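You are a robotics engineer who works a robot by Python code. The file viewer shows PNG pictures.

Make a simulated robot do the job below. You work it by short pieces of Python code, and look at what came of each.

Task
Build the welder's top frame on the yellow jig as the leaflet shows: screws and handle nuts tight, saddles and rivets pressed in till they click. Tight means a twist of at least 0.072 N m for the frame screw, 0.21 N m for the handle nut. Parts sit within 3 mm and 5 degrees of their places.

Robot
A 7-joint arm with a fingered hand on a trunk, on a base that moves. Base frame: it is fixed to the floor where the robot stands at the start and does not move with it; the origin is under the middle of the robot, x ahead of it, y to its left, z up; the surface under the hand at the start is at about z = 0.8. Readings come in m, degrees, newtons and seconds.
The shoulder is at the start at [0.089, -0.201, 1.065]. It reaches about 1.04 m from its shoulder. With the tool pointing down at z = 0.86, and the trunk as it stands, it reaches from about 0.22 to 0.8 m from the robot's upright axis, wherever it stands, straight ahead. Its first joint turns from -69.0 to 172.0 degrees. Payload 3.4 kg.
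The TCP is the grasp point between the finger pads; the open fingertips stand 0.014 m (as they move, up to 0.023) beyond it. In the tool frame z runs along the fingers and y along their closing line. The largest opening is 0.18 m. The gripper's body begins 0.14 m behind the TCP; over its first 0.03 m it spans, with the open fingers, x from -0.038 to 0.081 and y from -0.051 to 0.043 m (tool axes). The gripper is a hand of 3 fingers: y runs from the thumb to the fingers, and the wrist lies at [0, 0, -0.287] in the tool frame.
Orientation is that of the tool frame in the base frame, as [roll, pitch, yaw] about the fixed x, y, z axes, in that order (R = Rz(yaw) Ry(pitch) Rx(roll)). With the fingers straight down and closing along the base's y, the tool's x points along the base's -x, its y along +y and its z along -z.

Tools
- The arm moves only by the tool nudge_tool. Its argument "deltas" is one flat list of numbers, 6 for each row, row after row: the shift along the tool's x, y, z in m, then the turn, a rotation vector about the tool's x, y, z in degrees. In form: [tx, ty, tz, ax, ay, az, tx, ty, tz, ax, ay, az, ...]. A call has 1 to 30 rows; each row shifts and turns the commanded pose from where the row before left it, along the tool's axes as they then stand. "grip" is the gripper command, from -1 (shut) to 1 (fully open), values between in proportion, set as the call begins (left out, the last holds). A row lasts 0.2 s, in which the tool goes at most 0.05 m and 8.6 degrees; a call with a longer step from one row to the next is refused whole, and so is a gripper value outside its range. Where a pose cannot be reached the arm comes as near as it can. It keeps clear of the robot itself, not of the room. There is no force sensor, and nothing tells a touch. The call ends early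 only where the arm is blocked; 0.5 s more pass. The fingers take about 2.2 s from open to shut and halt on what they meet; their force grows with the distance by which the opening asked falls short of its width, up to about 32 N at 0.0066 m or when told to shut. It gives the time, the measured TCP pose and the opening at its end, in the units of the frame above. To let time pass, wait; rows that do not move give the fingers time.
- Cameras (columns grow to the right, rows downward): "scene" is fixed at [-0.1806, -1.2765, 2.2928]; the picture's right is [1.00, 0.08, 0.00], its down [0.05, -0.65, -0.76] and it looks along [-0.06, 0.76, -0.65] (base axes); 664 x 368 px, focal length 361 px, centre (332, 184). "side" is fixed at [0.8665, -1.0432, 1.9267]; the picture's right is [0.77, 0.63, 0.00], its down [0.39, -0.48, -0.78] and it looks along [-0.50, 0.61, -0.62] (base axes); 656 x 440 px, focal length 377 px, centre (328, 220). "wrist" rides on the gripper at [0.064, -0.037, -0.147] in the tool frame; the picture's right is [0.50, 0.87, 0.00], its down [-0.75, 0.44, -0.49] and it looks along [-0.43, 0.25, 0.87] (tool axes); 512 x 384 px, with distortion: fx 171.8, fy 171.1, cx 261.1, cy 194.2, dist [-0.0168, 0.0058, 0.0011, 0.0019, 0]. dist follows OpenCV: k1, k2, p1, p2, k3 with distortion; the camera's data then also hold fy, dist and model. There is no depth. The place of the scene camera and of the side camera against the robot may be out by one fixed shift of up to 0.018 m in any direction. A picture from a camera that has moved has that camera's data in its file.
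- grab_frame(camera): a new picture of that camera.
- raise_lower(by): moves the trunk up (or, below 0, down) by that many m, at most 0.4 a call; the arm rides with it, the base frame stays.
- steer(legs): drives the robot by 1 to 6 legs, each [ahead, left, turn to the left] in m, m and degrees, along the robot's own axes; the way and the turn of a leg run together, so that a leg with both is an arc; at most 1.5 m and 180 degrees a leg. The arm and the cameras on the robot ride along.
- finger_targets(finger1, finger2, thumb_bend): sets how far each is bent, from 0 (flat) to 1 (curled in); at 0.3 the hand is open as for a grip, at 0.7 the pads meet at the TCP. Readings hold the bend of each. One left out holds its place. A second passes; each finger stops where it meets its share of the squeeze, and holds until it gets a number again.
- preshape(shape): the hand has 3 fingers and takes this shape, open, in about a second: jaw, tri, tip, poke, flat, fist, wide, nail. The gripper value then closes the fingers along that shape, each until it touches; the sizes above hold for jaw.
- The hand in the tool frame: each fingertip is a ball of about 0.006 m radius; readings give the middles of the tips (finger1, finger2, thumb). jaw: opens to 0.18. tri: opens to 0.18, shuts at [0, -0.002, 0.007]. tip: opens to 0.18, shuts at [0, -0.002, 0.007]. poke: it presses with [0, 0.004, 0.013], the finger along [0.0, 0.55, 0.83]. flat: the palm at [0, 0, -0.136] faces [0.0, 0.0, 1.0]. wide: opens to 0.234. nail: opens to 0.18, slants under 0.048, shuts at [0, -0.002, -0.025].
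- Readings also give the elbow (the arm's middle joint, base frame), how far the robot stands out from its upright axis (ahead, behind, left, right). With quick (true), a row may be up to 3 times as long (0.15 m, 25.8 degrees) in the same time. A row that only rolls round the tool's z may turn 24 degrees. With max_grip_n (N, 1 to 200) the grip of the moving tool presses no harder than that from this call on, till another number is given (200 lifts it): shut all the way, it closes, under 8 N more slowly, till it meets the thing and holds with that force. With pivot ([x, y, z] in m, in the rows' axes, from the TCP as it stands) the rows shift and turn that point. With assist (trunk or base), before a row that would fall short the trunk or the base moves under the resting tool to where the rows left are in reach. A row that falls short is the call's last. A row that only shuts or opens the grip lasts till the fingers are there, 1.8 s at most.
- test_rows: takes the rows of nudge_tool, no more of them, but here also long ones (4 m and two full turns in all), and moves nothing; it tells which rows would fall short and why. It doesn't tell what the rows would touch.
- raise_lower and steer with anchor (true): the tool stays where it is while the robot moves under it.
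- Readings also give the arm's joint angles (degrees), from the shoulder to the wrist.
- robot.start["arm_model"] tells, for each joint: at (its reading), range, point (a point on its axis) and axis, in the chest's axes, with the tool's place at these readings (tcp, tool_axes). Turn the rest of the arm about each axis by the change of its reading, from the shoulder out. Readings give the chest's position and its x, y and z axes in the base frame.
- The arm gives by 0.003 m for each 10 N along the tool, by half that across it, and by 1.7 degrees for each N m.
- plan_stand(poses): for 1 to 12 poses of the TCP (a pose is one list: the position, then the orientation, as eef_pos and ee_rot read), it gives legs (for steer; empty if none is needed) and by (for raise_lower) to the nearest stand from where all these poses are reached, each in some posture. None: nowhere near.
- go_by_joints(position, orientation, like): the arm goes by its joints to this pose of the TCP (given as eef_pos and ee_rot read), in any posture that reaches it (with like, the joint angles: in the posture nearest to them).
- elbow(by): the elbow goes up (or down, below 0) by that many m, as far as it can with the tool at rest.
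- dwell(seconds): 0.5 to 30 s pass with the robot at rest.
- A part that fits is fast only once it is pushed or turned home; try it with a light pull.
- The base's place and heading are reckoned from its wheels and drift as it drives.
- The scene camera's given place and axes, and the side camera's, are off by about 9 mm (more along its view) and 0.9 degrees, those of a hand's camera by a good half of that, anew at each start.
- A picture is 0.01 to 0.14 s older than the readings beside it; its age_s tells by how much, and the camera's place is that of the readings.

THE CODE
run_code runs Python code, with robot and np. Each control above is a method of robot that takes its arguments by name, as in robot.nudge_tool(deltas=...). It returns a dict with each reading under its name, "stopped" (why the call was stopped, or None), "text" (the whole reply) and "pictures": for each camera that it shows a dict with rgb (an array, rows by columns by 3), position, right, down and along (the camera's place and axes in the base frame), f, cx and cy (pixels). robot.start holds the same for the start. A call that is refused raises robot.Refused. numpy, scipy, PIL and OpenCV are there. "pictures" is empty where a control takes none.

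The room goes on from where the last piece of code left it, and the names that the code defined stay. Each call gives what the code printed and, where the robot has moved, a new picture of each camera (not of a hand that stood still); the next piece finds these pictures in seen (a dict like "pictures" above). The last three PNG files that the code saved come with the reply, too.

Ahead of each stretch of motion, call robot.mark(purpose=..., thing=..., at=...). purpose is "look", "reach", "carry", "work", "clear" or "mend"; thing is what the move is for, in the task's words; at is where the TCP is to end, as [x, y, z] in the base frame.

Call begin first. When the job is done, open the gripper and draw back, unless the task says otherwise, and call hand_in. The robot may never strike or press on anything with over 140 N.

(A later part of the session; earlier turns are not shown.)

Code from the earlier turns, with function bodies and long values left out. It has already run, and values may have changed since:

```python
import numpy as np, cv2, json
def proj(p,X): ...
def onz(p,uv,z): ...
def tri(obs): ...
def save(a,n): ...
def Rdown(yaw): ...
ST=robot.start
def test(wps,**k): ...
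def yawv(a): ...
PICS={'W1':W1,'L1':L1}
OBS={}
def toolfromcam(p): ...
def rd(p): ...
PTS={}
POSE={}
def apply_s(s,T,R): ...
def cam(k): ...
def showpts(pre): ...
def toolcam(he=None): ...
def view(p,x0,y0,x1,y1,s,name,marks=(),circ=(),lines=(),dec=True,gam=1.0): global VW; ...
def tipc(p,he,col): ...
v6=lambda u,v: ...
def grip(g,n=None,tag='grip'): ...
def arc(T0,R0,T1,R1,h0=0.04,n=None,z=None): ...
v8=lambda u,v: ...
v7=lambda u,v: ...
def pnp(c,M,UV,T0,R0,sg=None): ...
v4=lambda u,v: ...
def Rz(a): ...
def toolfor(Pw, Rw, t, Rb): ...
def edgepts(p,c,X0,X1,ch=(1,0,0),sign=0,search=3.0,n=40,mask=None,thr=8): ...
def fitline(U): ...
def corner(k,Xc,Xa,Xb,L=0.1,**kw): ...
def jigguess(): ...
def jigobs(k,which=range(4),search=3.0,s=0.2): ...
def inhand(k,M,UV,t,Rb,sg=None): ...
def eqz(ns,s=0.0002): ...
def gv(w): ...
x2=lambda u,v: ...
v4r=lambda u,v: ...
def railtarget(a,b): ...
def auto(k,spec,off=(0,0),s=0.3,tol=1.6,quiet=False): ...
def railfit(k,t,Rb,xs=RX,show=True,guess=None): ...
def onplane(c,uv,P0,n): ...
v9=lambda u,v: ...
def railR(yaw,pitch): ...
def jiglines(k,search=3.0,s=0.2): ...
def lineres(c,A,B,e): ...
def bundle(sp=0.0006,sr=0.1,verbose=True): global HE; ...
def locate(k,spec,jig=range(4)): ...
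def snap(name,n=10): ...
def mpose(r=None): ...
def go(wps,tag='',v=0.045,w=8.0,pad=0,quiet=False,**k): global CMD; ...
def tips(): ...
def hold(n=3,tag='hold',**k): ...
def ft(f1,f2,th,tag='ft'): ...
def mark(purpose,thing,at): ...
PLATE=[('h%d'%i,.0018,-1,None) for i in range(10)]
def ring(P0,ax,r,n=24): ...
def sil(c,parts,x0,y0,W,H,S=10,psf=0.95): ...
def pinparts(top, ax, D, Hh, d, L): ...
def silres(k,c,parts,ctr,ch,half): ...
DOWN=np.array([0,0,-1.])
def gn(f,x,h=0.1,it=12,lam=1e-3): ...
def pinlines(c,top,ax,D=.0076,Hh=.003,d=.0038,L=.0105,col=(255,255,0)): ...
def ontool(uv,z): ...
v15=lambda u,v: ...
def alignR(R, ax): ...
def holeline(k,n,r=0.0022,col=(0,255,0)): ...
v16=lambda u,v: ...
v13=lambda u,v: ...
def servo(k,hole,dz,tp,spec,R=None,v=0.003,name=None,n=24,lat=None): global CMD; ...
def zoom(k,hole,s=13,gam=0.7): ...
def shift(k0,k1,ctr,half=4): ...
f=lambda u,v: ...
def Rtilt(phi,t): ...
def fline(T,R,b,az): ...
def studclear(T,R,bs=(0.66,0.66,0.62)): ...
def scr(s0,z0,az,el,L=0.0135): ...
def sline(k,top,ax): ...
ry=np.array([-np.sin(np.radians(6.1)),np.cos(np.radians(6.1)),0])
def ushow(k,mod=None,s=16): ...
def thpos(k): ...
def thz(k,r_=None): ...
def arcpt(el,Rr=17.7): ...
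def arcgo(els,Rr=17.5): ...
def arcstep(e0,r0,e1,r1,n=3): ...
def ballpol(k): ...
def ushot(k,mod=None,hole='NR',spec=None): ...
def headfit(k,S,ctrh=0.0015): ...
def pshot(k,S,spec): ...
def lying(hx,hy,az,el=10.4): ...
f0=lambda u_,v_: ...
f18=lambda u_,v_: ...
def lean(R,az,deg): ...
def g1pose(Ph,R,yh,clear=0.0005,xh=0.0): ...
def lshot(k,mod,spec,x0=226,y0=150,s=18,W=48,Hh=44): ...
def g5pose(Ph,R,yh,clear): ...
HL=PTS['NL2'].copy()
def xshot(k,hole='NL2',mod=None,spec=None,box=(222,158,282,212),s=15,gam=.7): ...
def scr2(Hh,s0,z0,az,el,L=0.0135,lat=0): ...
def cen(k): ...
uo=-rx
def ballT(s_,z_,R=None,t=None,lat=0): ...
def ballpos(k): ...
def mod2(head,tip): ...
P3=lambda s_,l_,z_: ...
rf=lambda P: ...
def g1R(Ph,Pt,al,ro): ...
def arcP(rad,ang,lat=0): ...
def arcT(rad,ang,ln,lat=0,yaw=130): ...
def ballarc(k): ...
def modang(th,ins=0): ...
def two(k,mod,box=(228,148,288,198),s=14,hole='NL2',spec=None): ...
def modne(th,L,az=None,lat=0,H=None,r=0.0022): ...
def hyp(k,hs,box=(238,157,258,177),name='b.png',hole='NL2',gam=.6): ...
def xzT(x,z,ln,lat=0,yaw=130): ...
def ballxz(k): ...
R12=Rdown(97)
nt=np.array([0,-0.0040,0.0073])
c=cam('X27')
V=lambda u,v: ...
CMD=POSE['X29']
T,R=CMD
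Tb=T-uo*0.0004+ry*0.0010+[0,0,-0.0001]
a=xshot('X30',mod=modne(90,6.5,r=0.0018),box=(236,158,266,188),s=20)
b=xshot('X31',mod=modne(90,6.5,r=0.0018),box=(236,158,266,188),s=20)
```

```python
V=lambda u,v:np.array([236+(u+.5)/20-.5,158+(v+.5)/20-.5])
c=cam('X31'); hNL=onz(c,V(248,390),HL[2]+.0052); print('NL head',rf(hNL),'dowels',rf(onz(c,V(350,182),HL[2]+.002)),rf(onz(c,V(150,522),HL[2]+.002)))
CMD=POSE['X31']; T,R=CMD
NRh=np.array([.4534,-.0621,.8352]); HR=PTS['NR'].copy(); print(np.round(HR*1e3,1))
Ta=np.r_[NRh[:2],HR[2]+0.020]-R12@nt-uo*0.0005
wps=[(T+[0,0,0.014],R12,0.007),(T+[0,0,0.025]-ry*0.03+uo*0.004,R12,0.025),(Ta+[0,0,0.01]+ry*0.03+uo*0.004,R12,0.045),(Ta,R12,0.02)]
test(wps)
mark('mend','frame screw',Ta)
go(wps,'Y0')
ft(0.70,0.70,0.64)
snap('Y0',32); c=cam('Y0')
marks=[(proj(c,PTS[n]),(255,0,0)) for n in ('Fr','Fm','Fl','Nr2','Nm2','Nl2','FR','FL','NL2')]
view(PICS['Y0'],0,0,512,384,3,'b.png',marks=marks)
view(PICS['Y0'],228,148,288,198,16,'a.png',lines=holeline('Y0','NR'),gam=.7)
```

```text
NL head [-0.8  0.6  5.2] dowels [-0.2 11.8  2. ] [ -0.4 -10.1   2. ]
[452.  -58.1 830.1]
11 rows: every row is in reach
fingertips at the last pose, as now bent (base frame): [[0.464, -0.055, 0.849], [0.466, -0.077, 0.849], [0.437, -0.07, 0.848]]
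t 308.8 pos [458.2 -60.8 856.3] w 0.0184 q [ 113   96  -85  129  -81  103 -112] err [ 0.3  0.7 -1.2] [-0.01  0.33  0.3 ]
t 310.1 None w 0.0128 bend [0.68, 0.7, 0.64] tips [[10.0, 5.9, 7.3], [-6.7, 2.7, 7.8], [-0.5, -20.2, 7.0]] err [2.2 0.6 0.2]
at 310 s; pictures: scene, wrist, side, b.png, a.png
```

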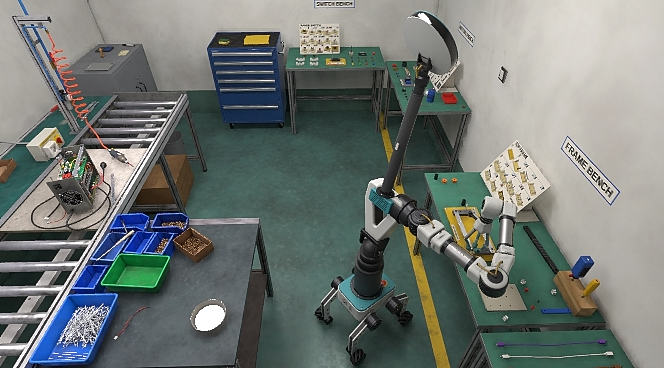

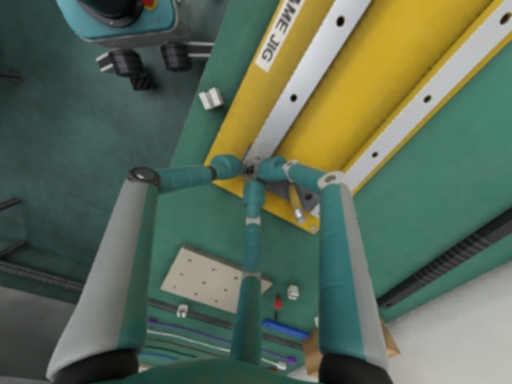

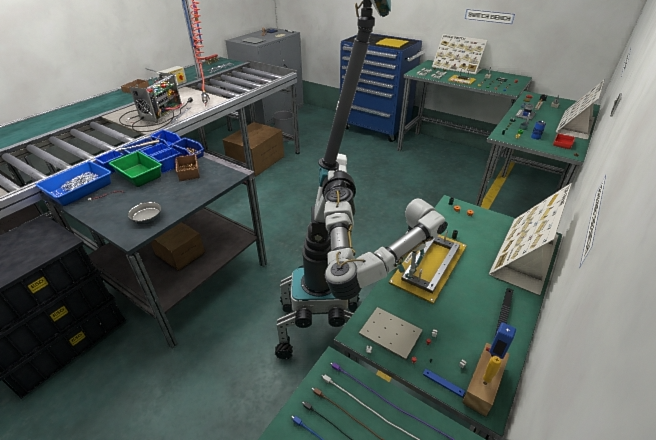

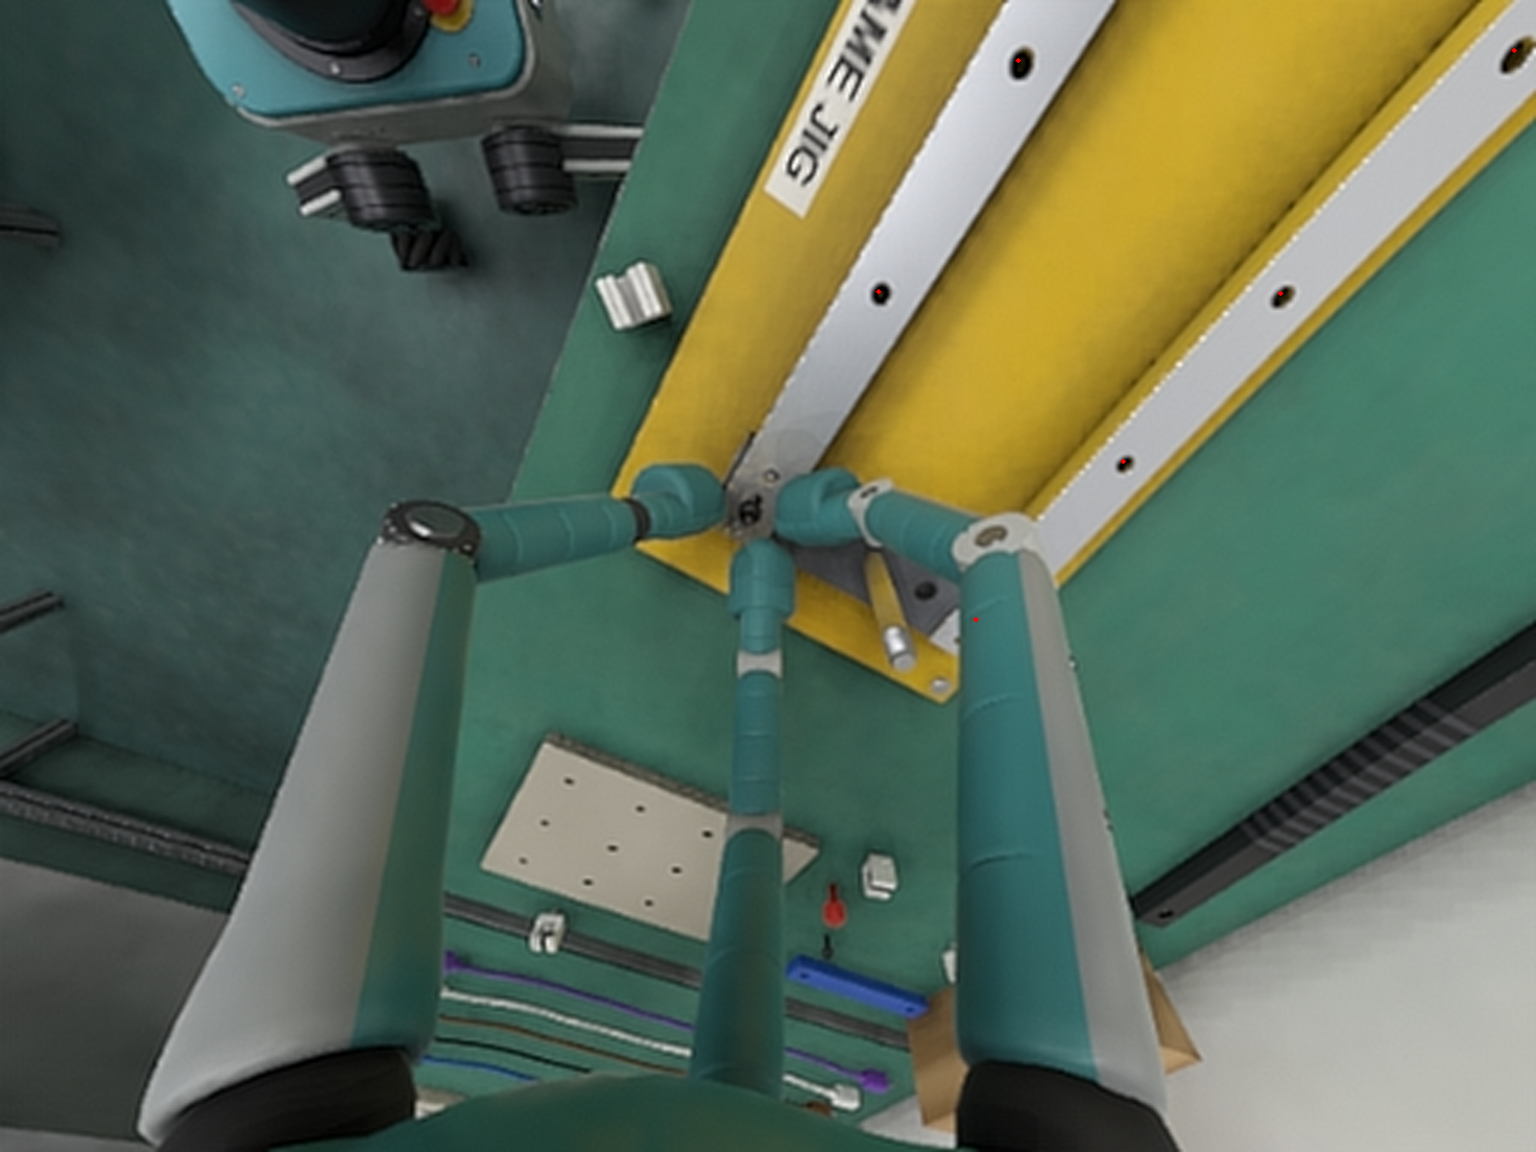

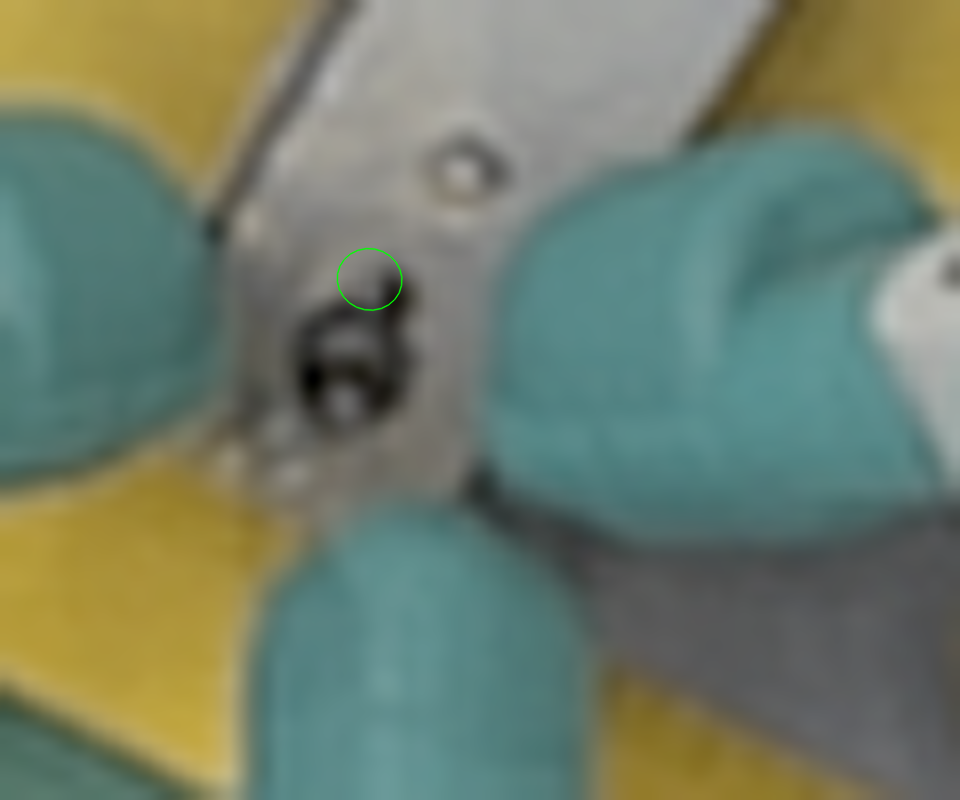

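```python
RSP=[(n,0.002,-1,[0,0,1]) for n in ('Fr','Fm','Fl','Nr2','Nm2')]
locate('Y0',RSP)
c=cam('Y0'); V=lambda u,v:np.array([228+(u+.5)/16-.5,148+(v+.5)/16-.5])
HR=np.array([.4528,-.0589,.8302])
rfR=lambda P:np.round([(P-HR)@uo*1e3,(P-HR)@ry*1e3,(P-HR)[2]*1e3],1)
print('dowels',rfR(onz(c,V(462,172),HR[2]+.002)),rfR(onz(c,V(282,440),HR[2]+.002)))
for z in (4,5,6): print('head',rfR(onz(c,V(350,368),HR[2]+z*1e-3)))
T,R=POSE['Y0']
for t in ST['fingertips']: print(rfR(T+R@np.array(t)))
print(np.round(PTS['Nr2']*1e3,1),np.round(PTS['Nm2']*1e3,1))
```

```text
Fr [0.5 1. ] ; Fm [0.7 1.2] ; Nr2 [0.8 0.9] ; Nm2 [1.2 1.2] ; 
JcLf-JcRf:33 JcRf-JcRn:45 JcRn-JcLn:30 
HE [ 0.93  9.26 -4.94] [ 0.25  -0.26   0.039] cost 434.4 1996 ('B', [-0.0, 6.5, 0.2], [0.04, -0.07, 0.1])
Y0 n 4 rms 0.06 d [-0.9  0.2 -0.6] [0.02 0.02 0.07] sd [0.2 0.2 0.2] [] lines [[0.0, -0.1], [-0.0, -0.1], [-0.0, 0.0]]
dowels [ 0.2 11.7  2. ] [  1.2 -11.2   2. ]
head [ 0.1 -3.3  4. ]
head [ 0.2 -3.   5. ]
head [ 0.3 -2.6  6. ]
[-11.    7.5  18.5]
[-8.1 -9.3 18.1]
[14.9 -3.6 19. ]
[444.4  17.7 830.2] [437.8  77.4 830.2]
at 310 s; pictures: none, as the robot has not moved
```

```python
CMD=POSE['Y0']; T,R=CMD
Tb=HR+uo*0.0002-ry*0.0033+[0,0,0.0072]-R12@np.array([0,-0.0048,0.0073])
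print(np.round((Tb-T)*1e3,1))
go([(Tb,R12,0.003)],'Y1')
PTS['NR2']=HR+uo*0.0007+ry*0.0002
def upr(H,top=0.0068): return H+[0,0,top],np.array([0,0,-1.])
a=xshot('Y1',hole='NR2',mod=upr(PTS['NR2']),spec=RSP,box=(232,156,272,192),s=16)
T,R=POSE['Y1']
for t in ST['fingertips']: print(rfR(T+R@np.array(t)))
save(np.hstack([a,view(PICS['Y1'],232,156,272,192,16,None,gam=.6)]),'a.png')
```

```text
[ -0.7  -0.7 -11.4]
t 311.3 pos [459.4 -62.5 844.3] w 0.0096 q [ 112   97  -86  130  -83  101 -112] err [ 1.7 -0.9 -0.4] [ 0.03  0.03 -0.3 ]
Y1 t 311.3 [[6.2, 4.1, 7.1], [-6.1, 3.3, 6.7], [-0.5, -20.2, 7.0]] dev [-0.9  1.   0.4] pose-cmd [0.6 0.1 0.2] z 844.9 n 4
[-9.2  3.   7.6]
[-8.6 -9.3  8. ]
[15.  -4.   7.6]
at 311 s; pictures: scene, wrist, side, a.png
```

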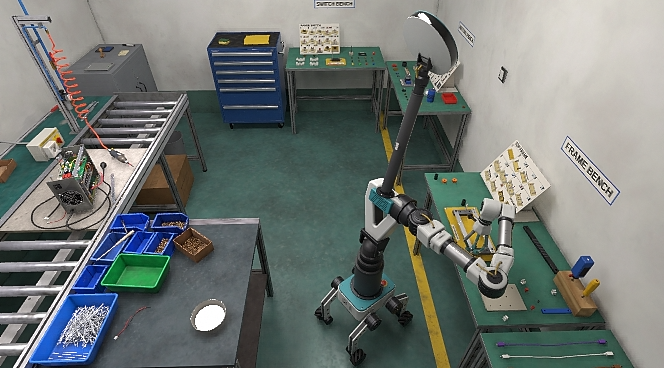

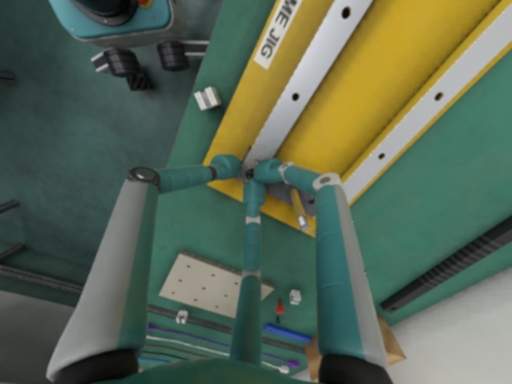

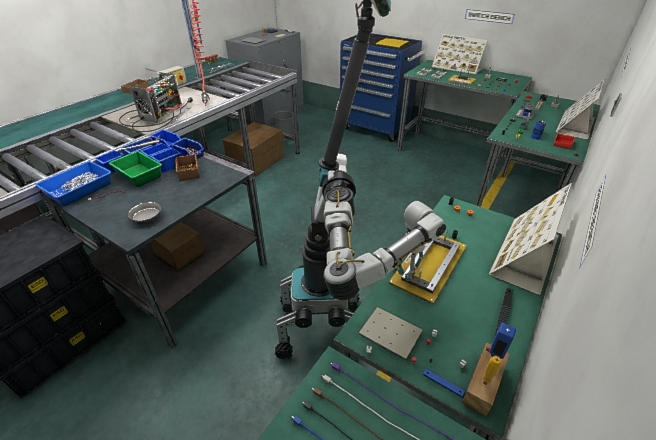

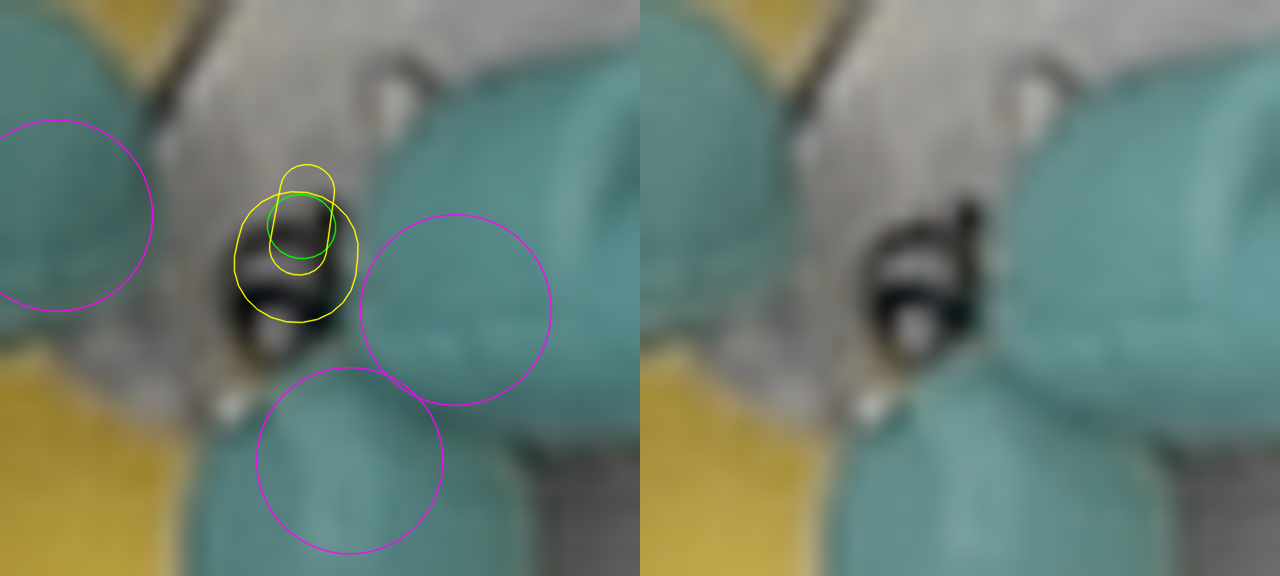

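```python
CMD=POSE['Y1']; T,R=CMD
Tb=T+uo*0.0016+ry*0.0005+[0,0,-0.0005]
go([(Tb,R12,0.002)],'Y2',quiet=True)
ft(0.70,0.70,0.715)
Tc=Tb+ry*0.0031
go([(Tc,R12,0.001)],'Y2',pad=1)
a=xshot('Y2',hole='NR2',mod=upr(PTS['NR2']),spec=RSP,box=(236,158,266,188),s=22)
T,R=POSE['Y2']
for t in ST['fingertips']: print(rfR(T+R@np.array(t)))
save(np.hstack([a,view(PICS['Y2'],236,158,266,188,22,None,gam=.6)]),'a.png')
```

```text
t 313.4 None w 0.0034 bend [0.7, 0.7, 0.67] tips [[6.2, 4.1, 7.1], [-6.2, 3.3, 8.0], [0.3, -14.1, 7.8]] err [ 0.7 -0.1 -0.7]
t 314.6 pos [456.5 -59.7 845.7] w 0.0033 q [ 112   97  -86  130  -83  101 -111] err [ 0.1 -1.6  1.3] [-0.04 -0.18 -0.19]
Y2 t 314.6 [[5.0, 3.5, 6.7], [-5.6, 2.9, 7.4], [0.3, -14.1, 7.8]] dev [-0.4 -0.1 -0.5] pose-cmd [-0.2 -1.3  0.5] z 844.9 n 4
[-6.8  4.1  8. ]
[-6.3 -6.5  7.3]
[10.8 -0.8  6.8]
at 315 s; pictures: scene, wrist, side, a.png
```

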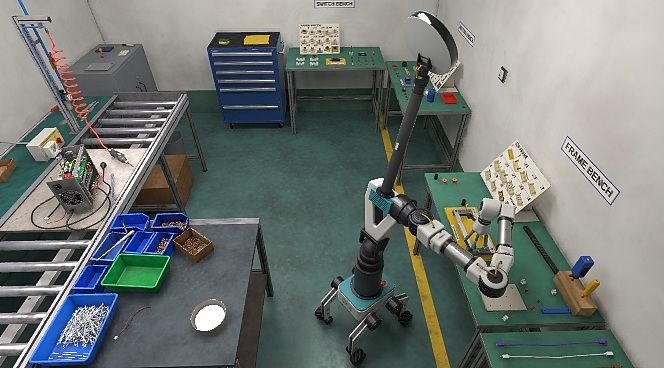

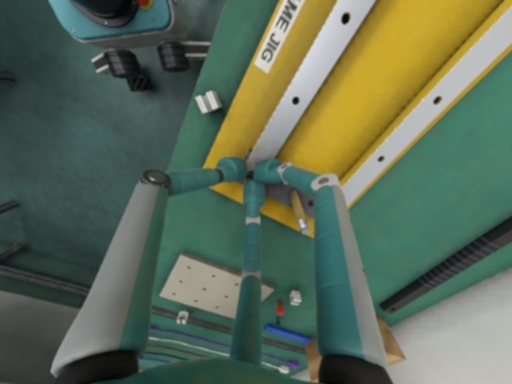

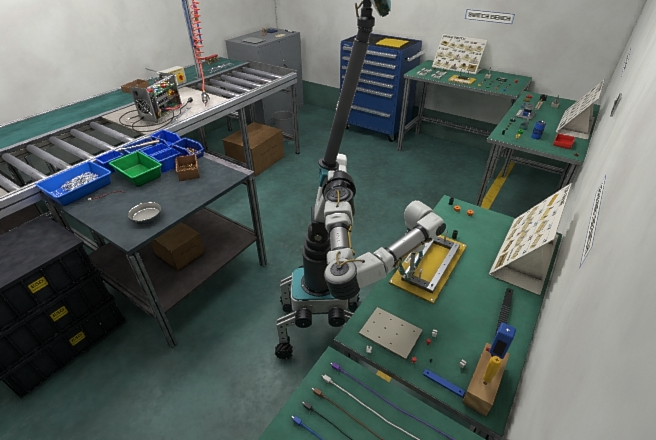

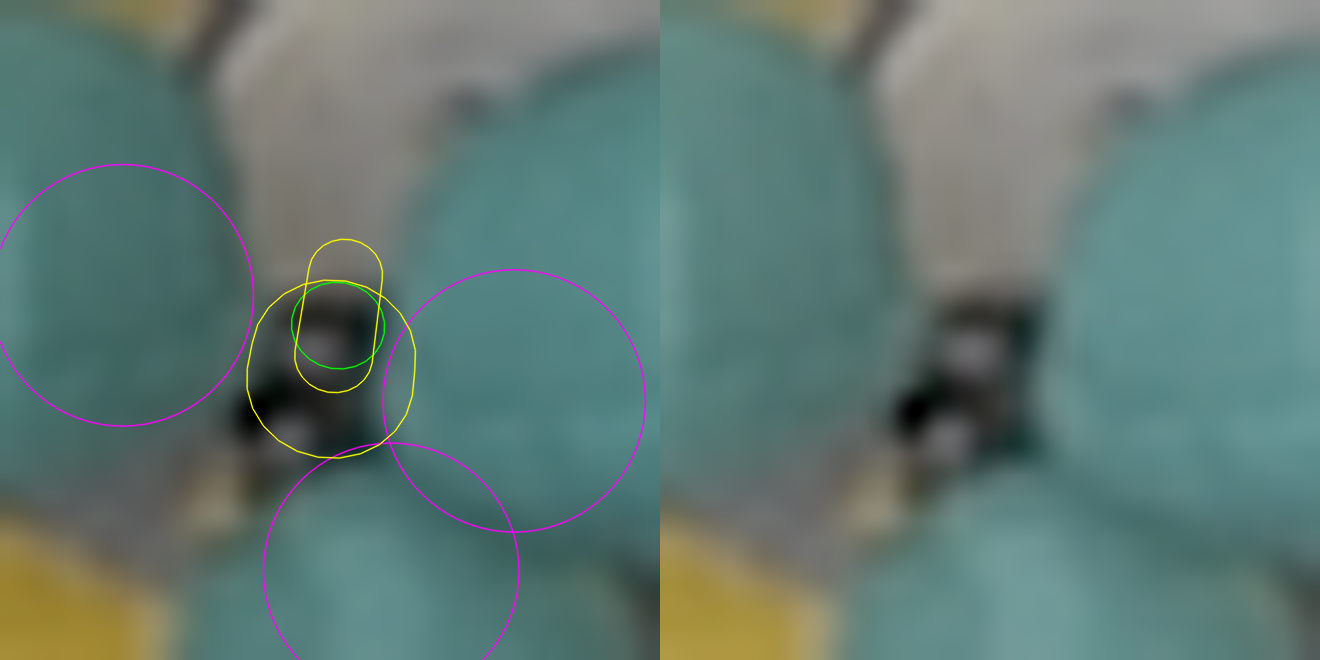

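```python
CMD=POSE['Y2']; T,R=CMD
Tc=T+ry*0.0019-uo*0.0002+[0,0,-0.0004]
go([(Tc,R12,0.001)],'Y3',pad=1)
a=xshot('Y3',hole='NR2',mod=upr(PTS['NR2']),spec=RSP,box=(236,158,266,188),s=22)
T,R=POSE['Y3']
for t in ST['fingertips']: print(rfR(T+R@np.array(t)))
save(np.hstack([a,view(PICS['Y3'],236,158,266,188,22,None,gam=.6)]),'a.png')
```

```text
t 315.4 pos [455.4 -57.6 844.7] w 0.0028 q [ 112   96  -86  130  -83  101 -111] err [-0.8 -0.1  0.2] [-0.06 -0.08  0.21]
Y3 t 315.4 [[5.0, 3.5, 6.7], [-5.6, 2.9, 7.4], [0.3, -14.1, 7.8]] dev [-0.3  0.2  0. ] pose-cmd [-0.4  0.3  0.3] z 844.8 n 4
[-6.6  6.3  7.9]
[-6.2 -4.3  7.2]
[10.9  1.3  6.8]
at 315 s; pictures: scene, wrist, side, a.png
```

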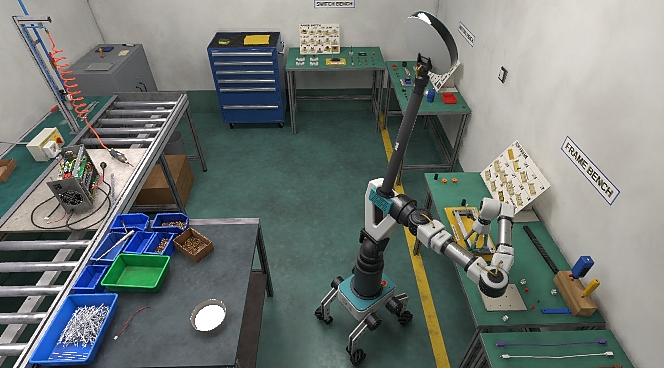

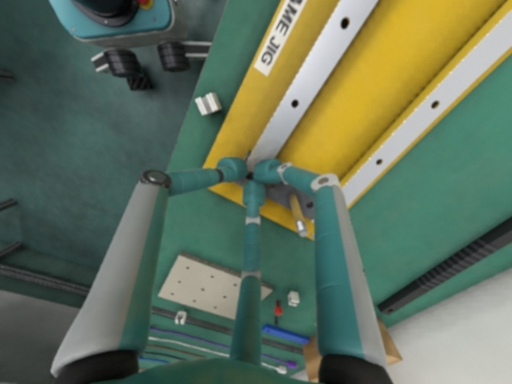

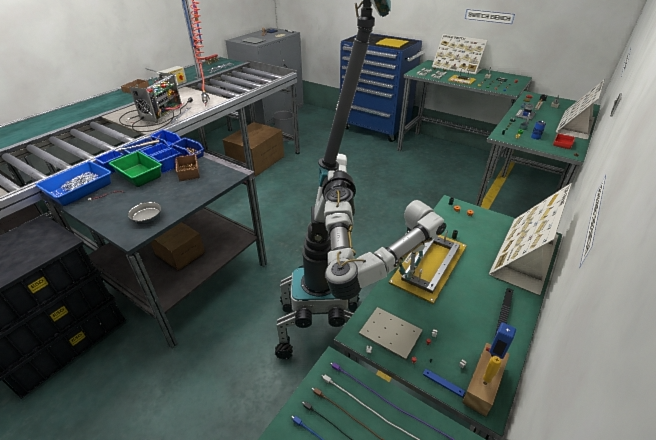

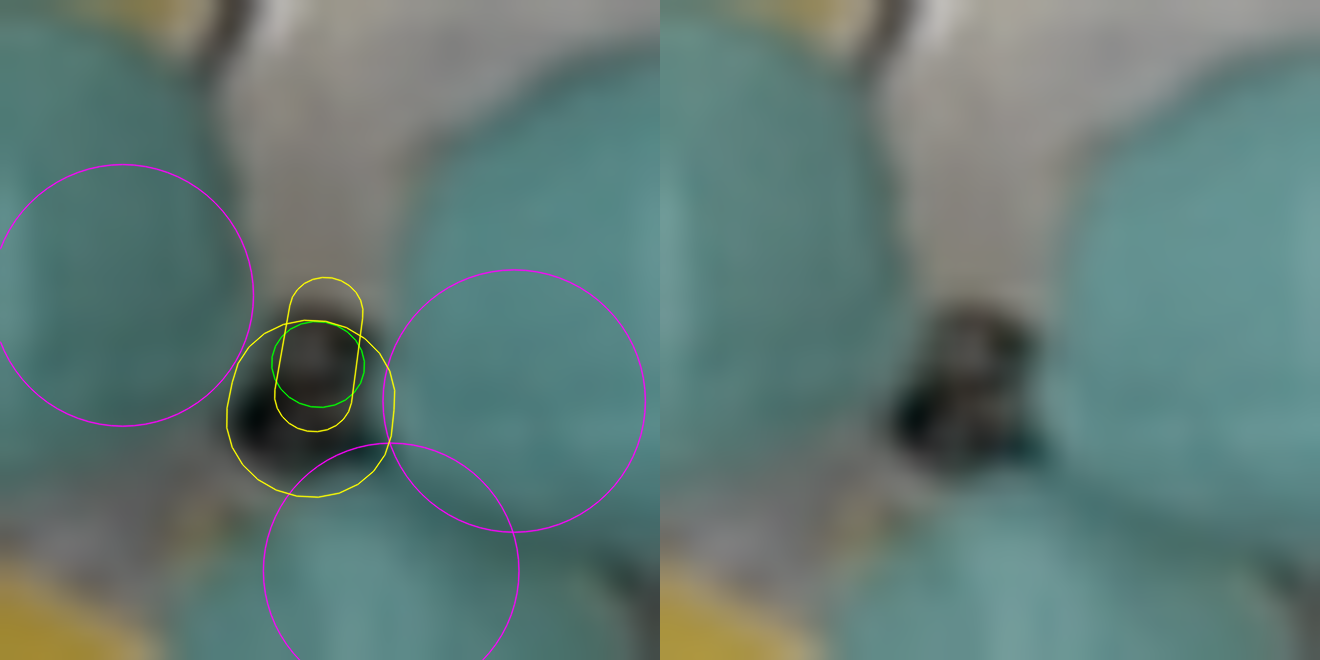

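```python
mark('clear','frame screw',CMD[0]+[0,0,0.02])
ft(0.665,0.665,0.645)
a=xshot('Y4',hole='NR2',mod=upr(PTS['NR2']),spec=RSP,box=(236,158,266,188),s=22)
save(np.hstack([a,view(PICS['Y4'],236,158,266,188,22,None,gam=.6)]),'a.png')
print(np.round(PTS['s3']*1e3,1), [k for k in PICS if (k,'s3') in OBS]); print(PLATE)
```

```text
t 316.7 None w 0.0162 bend [0.67, 0.67, 0.64] tips [[11.0, 6.2, 6.7], [-11.5, 6.0, 7.1], [0.2, -23.2, 9.0]] err [-0.4  1.6 -0. ]
Y4 t 316.7 [[11.0, 6.2, 6.7], [-11.5, 6.0, 7.1], [0.2, -23.2, 9.0]] dev [-0.4  0.  -0. ] pose-cmd [-1.2  0.7  0.2] z 844.7 n 4
[ 698.9 -315.1  813.1] ['A6', 'S0']
[('h0', 0.0018, -1, None), ('h1', 0.0018, -1, None), ('h2', 0.0018, -1, None), ('h3', 0.0018, -1, None), ('h4', 0.0018, -1, None), ('h5', 0.0018, -1, None), ('h6', 0.0018, -1, None), ('h7', 0.0018, -1, None), ('h8', 0.0018, -1, None), ('h9', 0.0018, -1, None)]
at 317 s; pictures: scene, wrist, side, a.png
```

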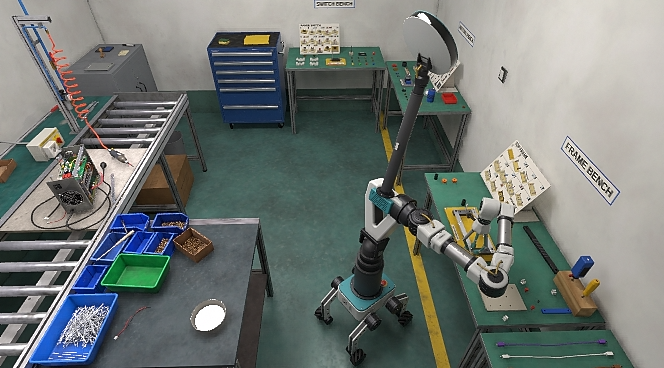

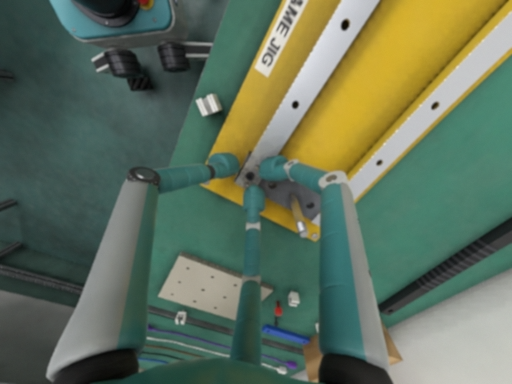

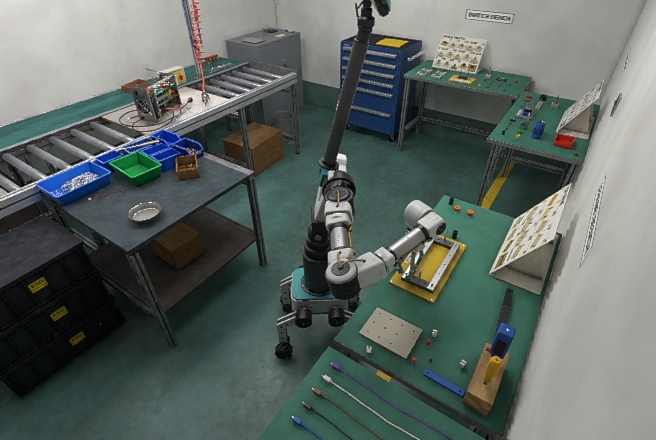

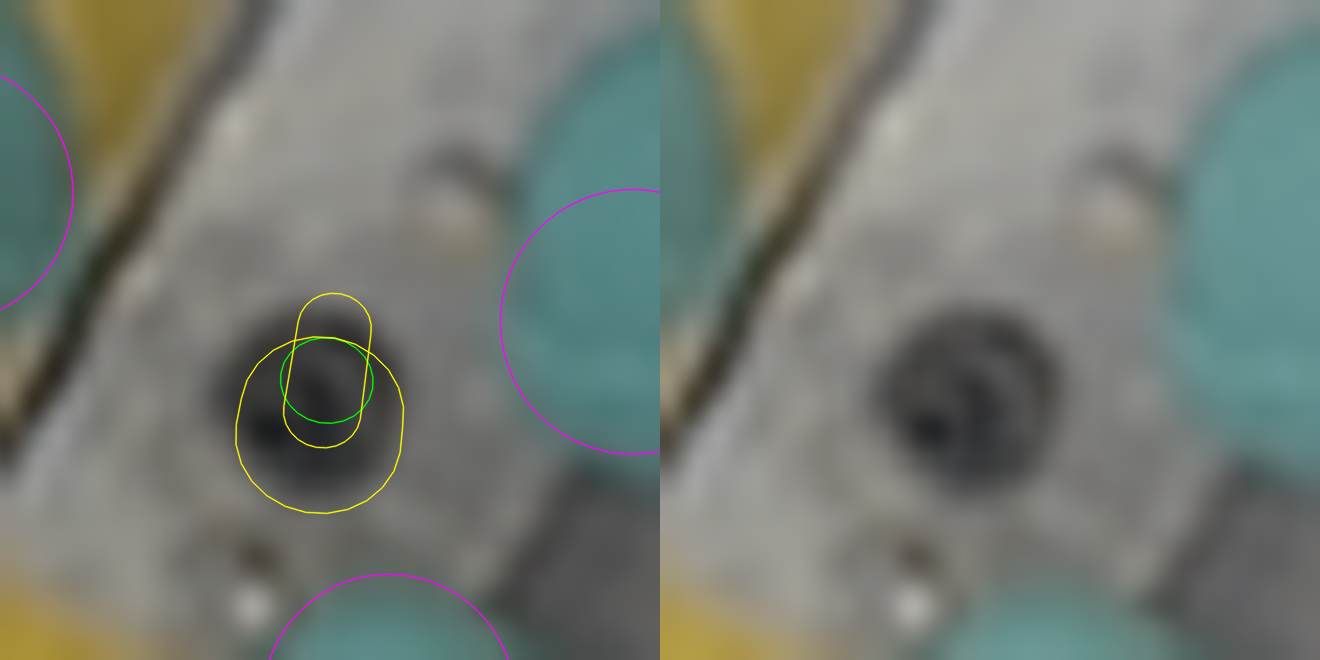

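```python
S3=np.array([.6989,-.3151,.8148]); R276=Rdown(276)
CMD=POSE['Y4']; T,R=CMD
Ta=S3-R276@np.array([0.0002,-0.0058,0.0065])+[0,0,0.035]
P2=T+[0,0,0.06]-ry*0.07
wps=[(T+[0,0,0.015],R12,0.008),(P2,Rdown(90),0.03),((P2+Ta)/2+[0,0,0.02],Rdown(2),0.045,8.4),(Ta+[0,0,0.0],R276,0.045,8.4)]
test(wps)
mark('reach','frame screw',S3-R276@np.array([0.0002,-0.0058,0.0065]))
go(wps,'Y5')
ft(0.70,0.70,0.645)
snap('Y5',32); c=cam('Y5')
view(PICS['Y5'],0,0,512,384,3,'b.png',marks=[(proj(c,PTS[n]),(255,0,0)) for n in ['h%d'%i for i in range(10)]+['s3','H0']])
locate('Y5',PLATE)
view(PICS['Y5'],224,140,284,190,16,'a.png',lines=sline('Y5',S3,DOWN),gam=.7)
```

```text
27 rows: every row is in reach
fingertips at the last pose, as now bent (base frame): [[0.688, -0.334, 0.846], [0.685, -0.311, 0.846], [0.716, -0.32, 0.845]]
t 322.7 pos [ 694.2 -316.1  851.9] w 0.0157 q [ 84 106 -66  76 -86  96   8] err [ 1.1 -0.6 -4.4] [ 0.31  0.26 -0.09]
t 323.8 None w 0.0091 bend [0.7, 0.69, 0.64] tips [[5.9, 4.7, 8.7], [-6.7, 3.8, 7.8], [0.7, -20.1, 8.8]] err [ 1.1 -0.6 -4.1]
h0 [-6.3 -0.1] X; h1 [-0.2 -0.6] ; h2 [-0.3 -0.5] ; h3 [1.2 1.1] X; h4 [-6.8  0.2] X; h5 [-0.3 -0.5] ; h6 [-0.5 -0.5] ; h7 [-0.5 -0.5] ; h8 [1.1 1.3] X; h9 [-3.3  0.5] X; 
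JcLf-JcRf:69 JcRf-JcRn:45 JcRn-JcLn:11 
HE [ 0.95  9.25 -4.94] [ 0.249 -0.258  0.033] cost 445.8 2068 ('B', [-0.0, 6.5, 0.2], [0.04, -0.07, 0.11])
Y5 n 5 rms 0.06 d [-1.   0.5  0.2] [ 0.05 -0.01  0.07] sd [0.3 0.3 0.4] [] lines [[-0.2, -0.3], [0.1, -0.2], [-0.1, -0.2]]
at 324 s; pictures: scene, wrist, side, b.png, a.png
```

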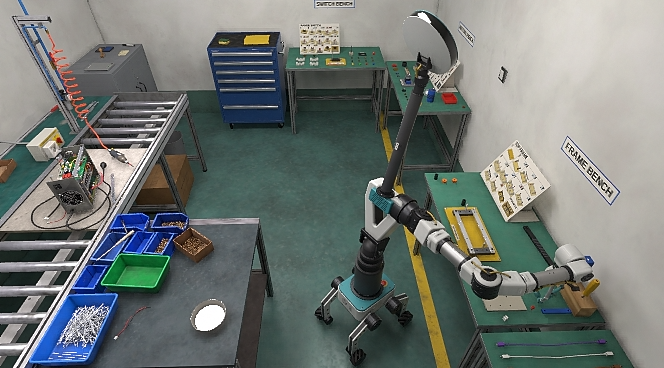

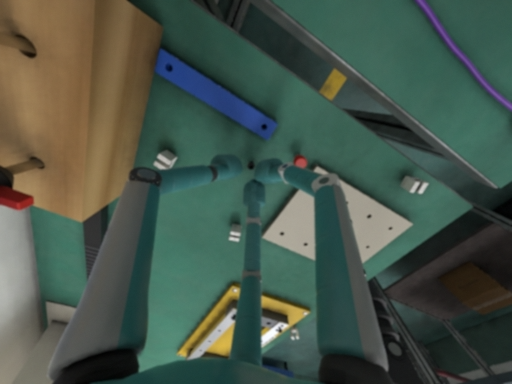

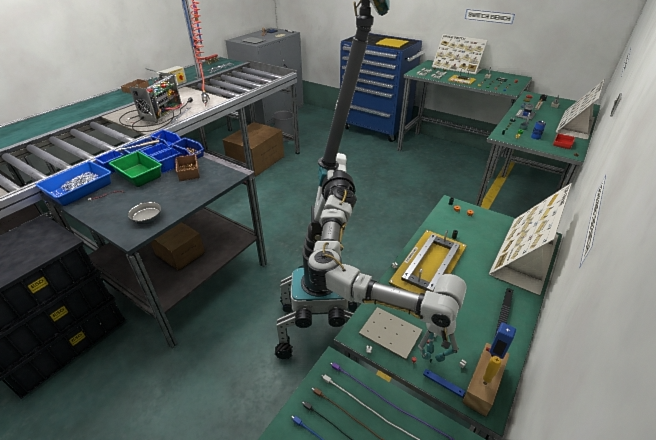

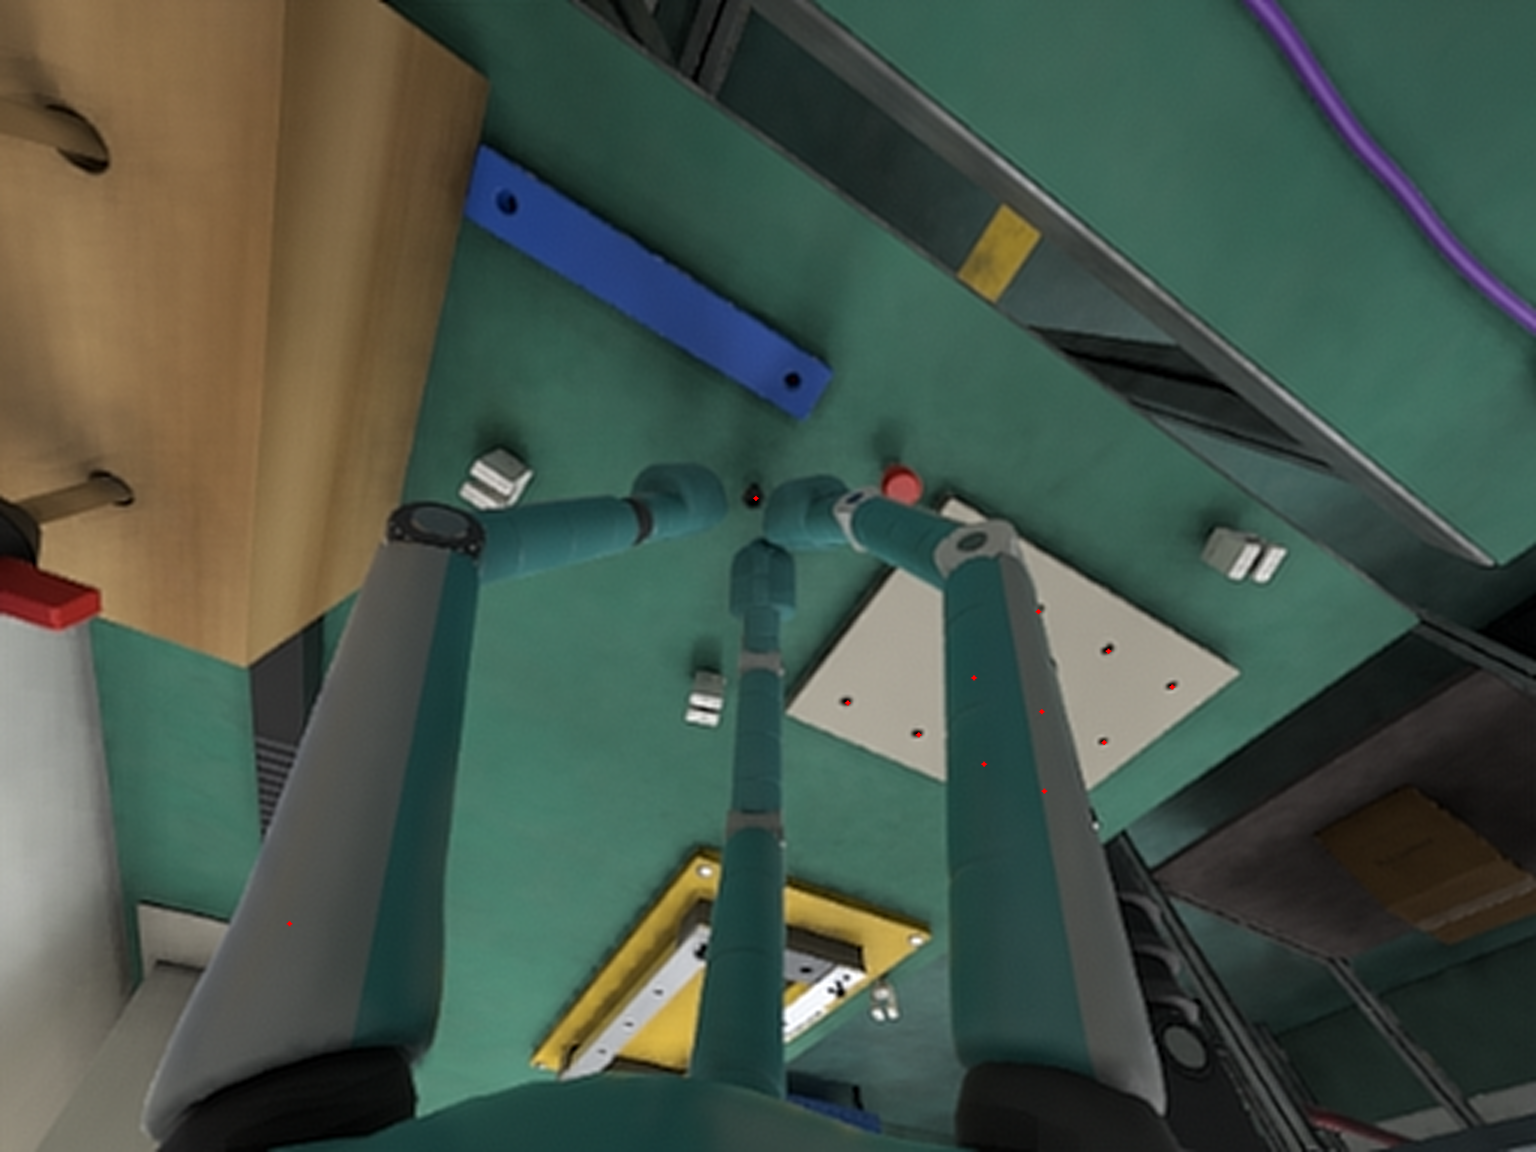

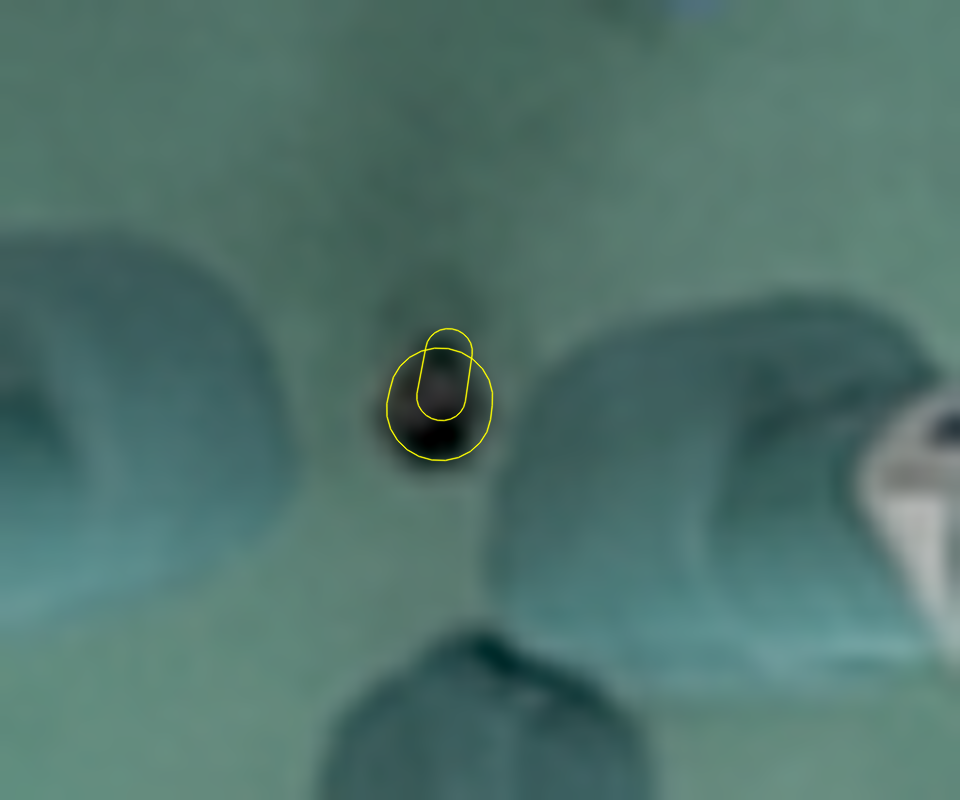

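```python
cands=[]
for k in PICS:
    if k not in POSE: continue
    c=cam(k); uv=proj(c,S3-[0,0,.0015]); d=np.linalg.norm(S3-c['position'])
    if 10<uv[0]<500 and 10<uv[1]<374 and d<0.36: cands.append((k,uv,d))
print([(k,round(d,2)) for k,_,d in cands])
ims=[]
sel=[x for x in cands if x[0] in ('S0','U24','U25','V0','V1','V5','V10','V15','V20','V27','X0','Y0','Y4','Y5')]
for k,uv,d in sel[:12]:
    x0,y0=int(np.clip(uv[0]-10,0,492)),int(np.clip(uv[1]-10,0,364))
    a=view(PICS[k],x0,y0,x0+20,y0+20,14,None,lines=sline(k,S3,DOWN),gam=.6); cv2.putText(a,k,(5,25),0,.8,(255,255,255),2); ims.append(a)
while len(ims)%6: ims.append(ims[0]*0)
save(np.vstack([np.hstack(ims[i:i+6]) for i in range(0,len(ims),6)]),'a.png')
```

```text
[('V0', np.float64(0.19)), ('V1', np.float64(0.18)), ('V3', np.float64(0.2)), ('V17', np.float64(0.19)), ('V18', np.float64(0.25)), ('V19', np.float64(0.24)), ('V20', np.float64(0.24)), ('V21', np.float64(0.26)), ('Y5', np.float64(0.2))]
at 324 s; pictures: a.png
```

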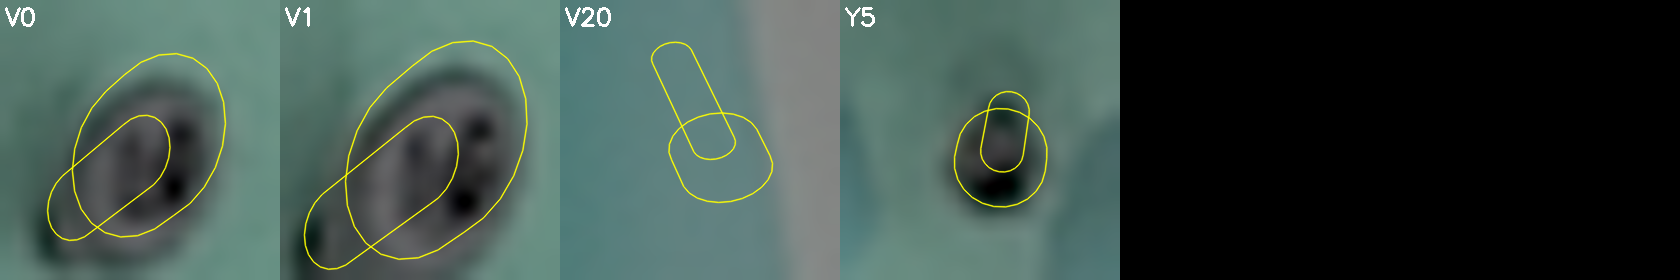

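```python
hc=S3-[0,0,.0015]
obs=[(cam('V0'),proj(cam('V0'),hc)+np.array([-4,27])/14),(cam('V1'),proj(cam('V1'),hc)+np.array([-4,26])/14),(cam('Y5'),proj(cam('Y5'),hc)+np.array([-4.5,11])/14)]
X,e=tri(obs); print(np.round(X*1e3,1),e)
for z in (.8125,.8133,.814): print([np.round(onz(c_,u_,z)*1e3,1) for c_,u_ in obs])
print(np.round(PTS['s1']*1e3,1),np.round(PTS['s2']*1e3,1),np.round(PTS['s0']*1e3,1))
```

```text
[ 698.6 -314.   813.3] [array([ 0. , -0.2]), array([-0.1,  0.2]), array([0., 0.])]
[array([ 698.3, -314.2,  812.5]), array([ 698.3, -314.4,  812.5]), array([ 698.5, -313.8,  812.5])]
[array([ 698.5, -313.9,  813.3]), array([ 698.6, -314.1,  813.3]), array([ 698.7, -314.1,  813.3])]
[array([ 698.7, -313.7,  814. ]), array([ 698.8, -313.9,  814. ]), array([ 698.8, -314.3,  814. ])]
[ 436.  -368.6  812.6] [ 739.9 -192.   813.9] [ 414.  -231.2  813.8]
at 324 s; pictures: none, as the robot has not moved
```

```python
S3=np.array([.6986,-.3140,.8148]); hpk=np.array([0.0,-0.0066,0.0067])
PL5=[PLATE[i] for i in (1,2,5,6,7)]
CMD=POSE['Y5']
Tg=S3-R276@hpk
go([(Tg+[0,0,0.014],R276,0.008),(Tg+[0,0,0.0075],R276,0.003)],'Y6')
a=pshot('Y6',S3,PL5); save(a,'a.png')
```

```text
t 325.4 pos [ 691.1 -313.3  828.4] w 0.0086 q [ 83 106 -70  78 -85  92   9] err [-0.9  1.4 -0.6] [-0.08  0.12 -0.09]
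t 325.4 [[6.9, 3.1, 8.1], [-6.7, 3.8, 7.8], [0.7, -20.1, 8.8]] dev [-0.2 -0.2 -0.1] pose-cmd [-1.   0.3 -0.8] head in tool [ 0.4 -7.5 13.3]
at 325 s; pictures: scene, wrist, side, a.png
```

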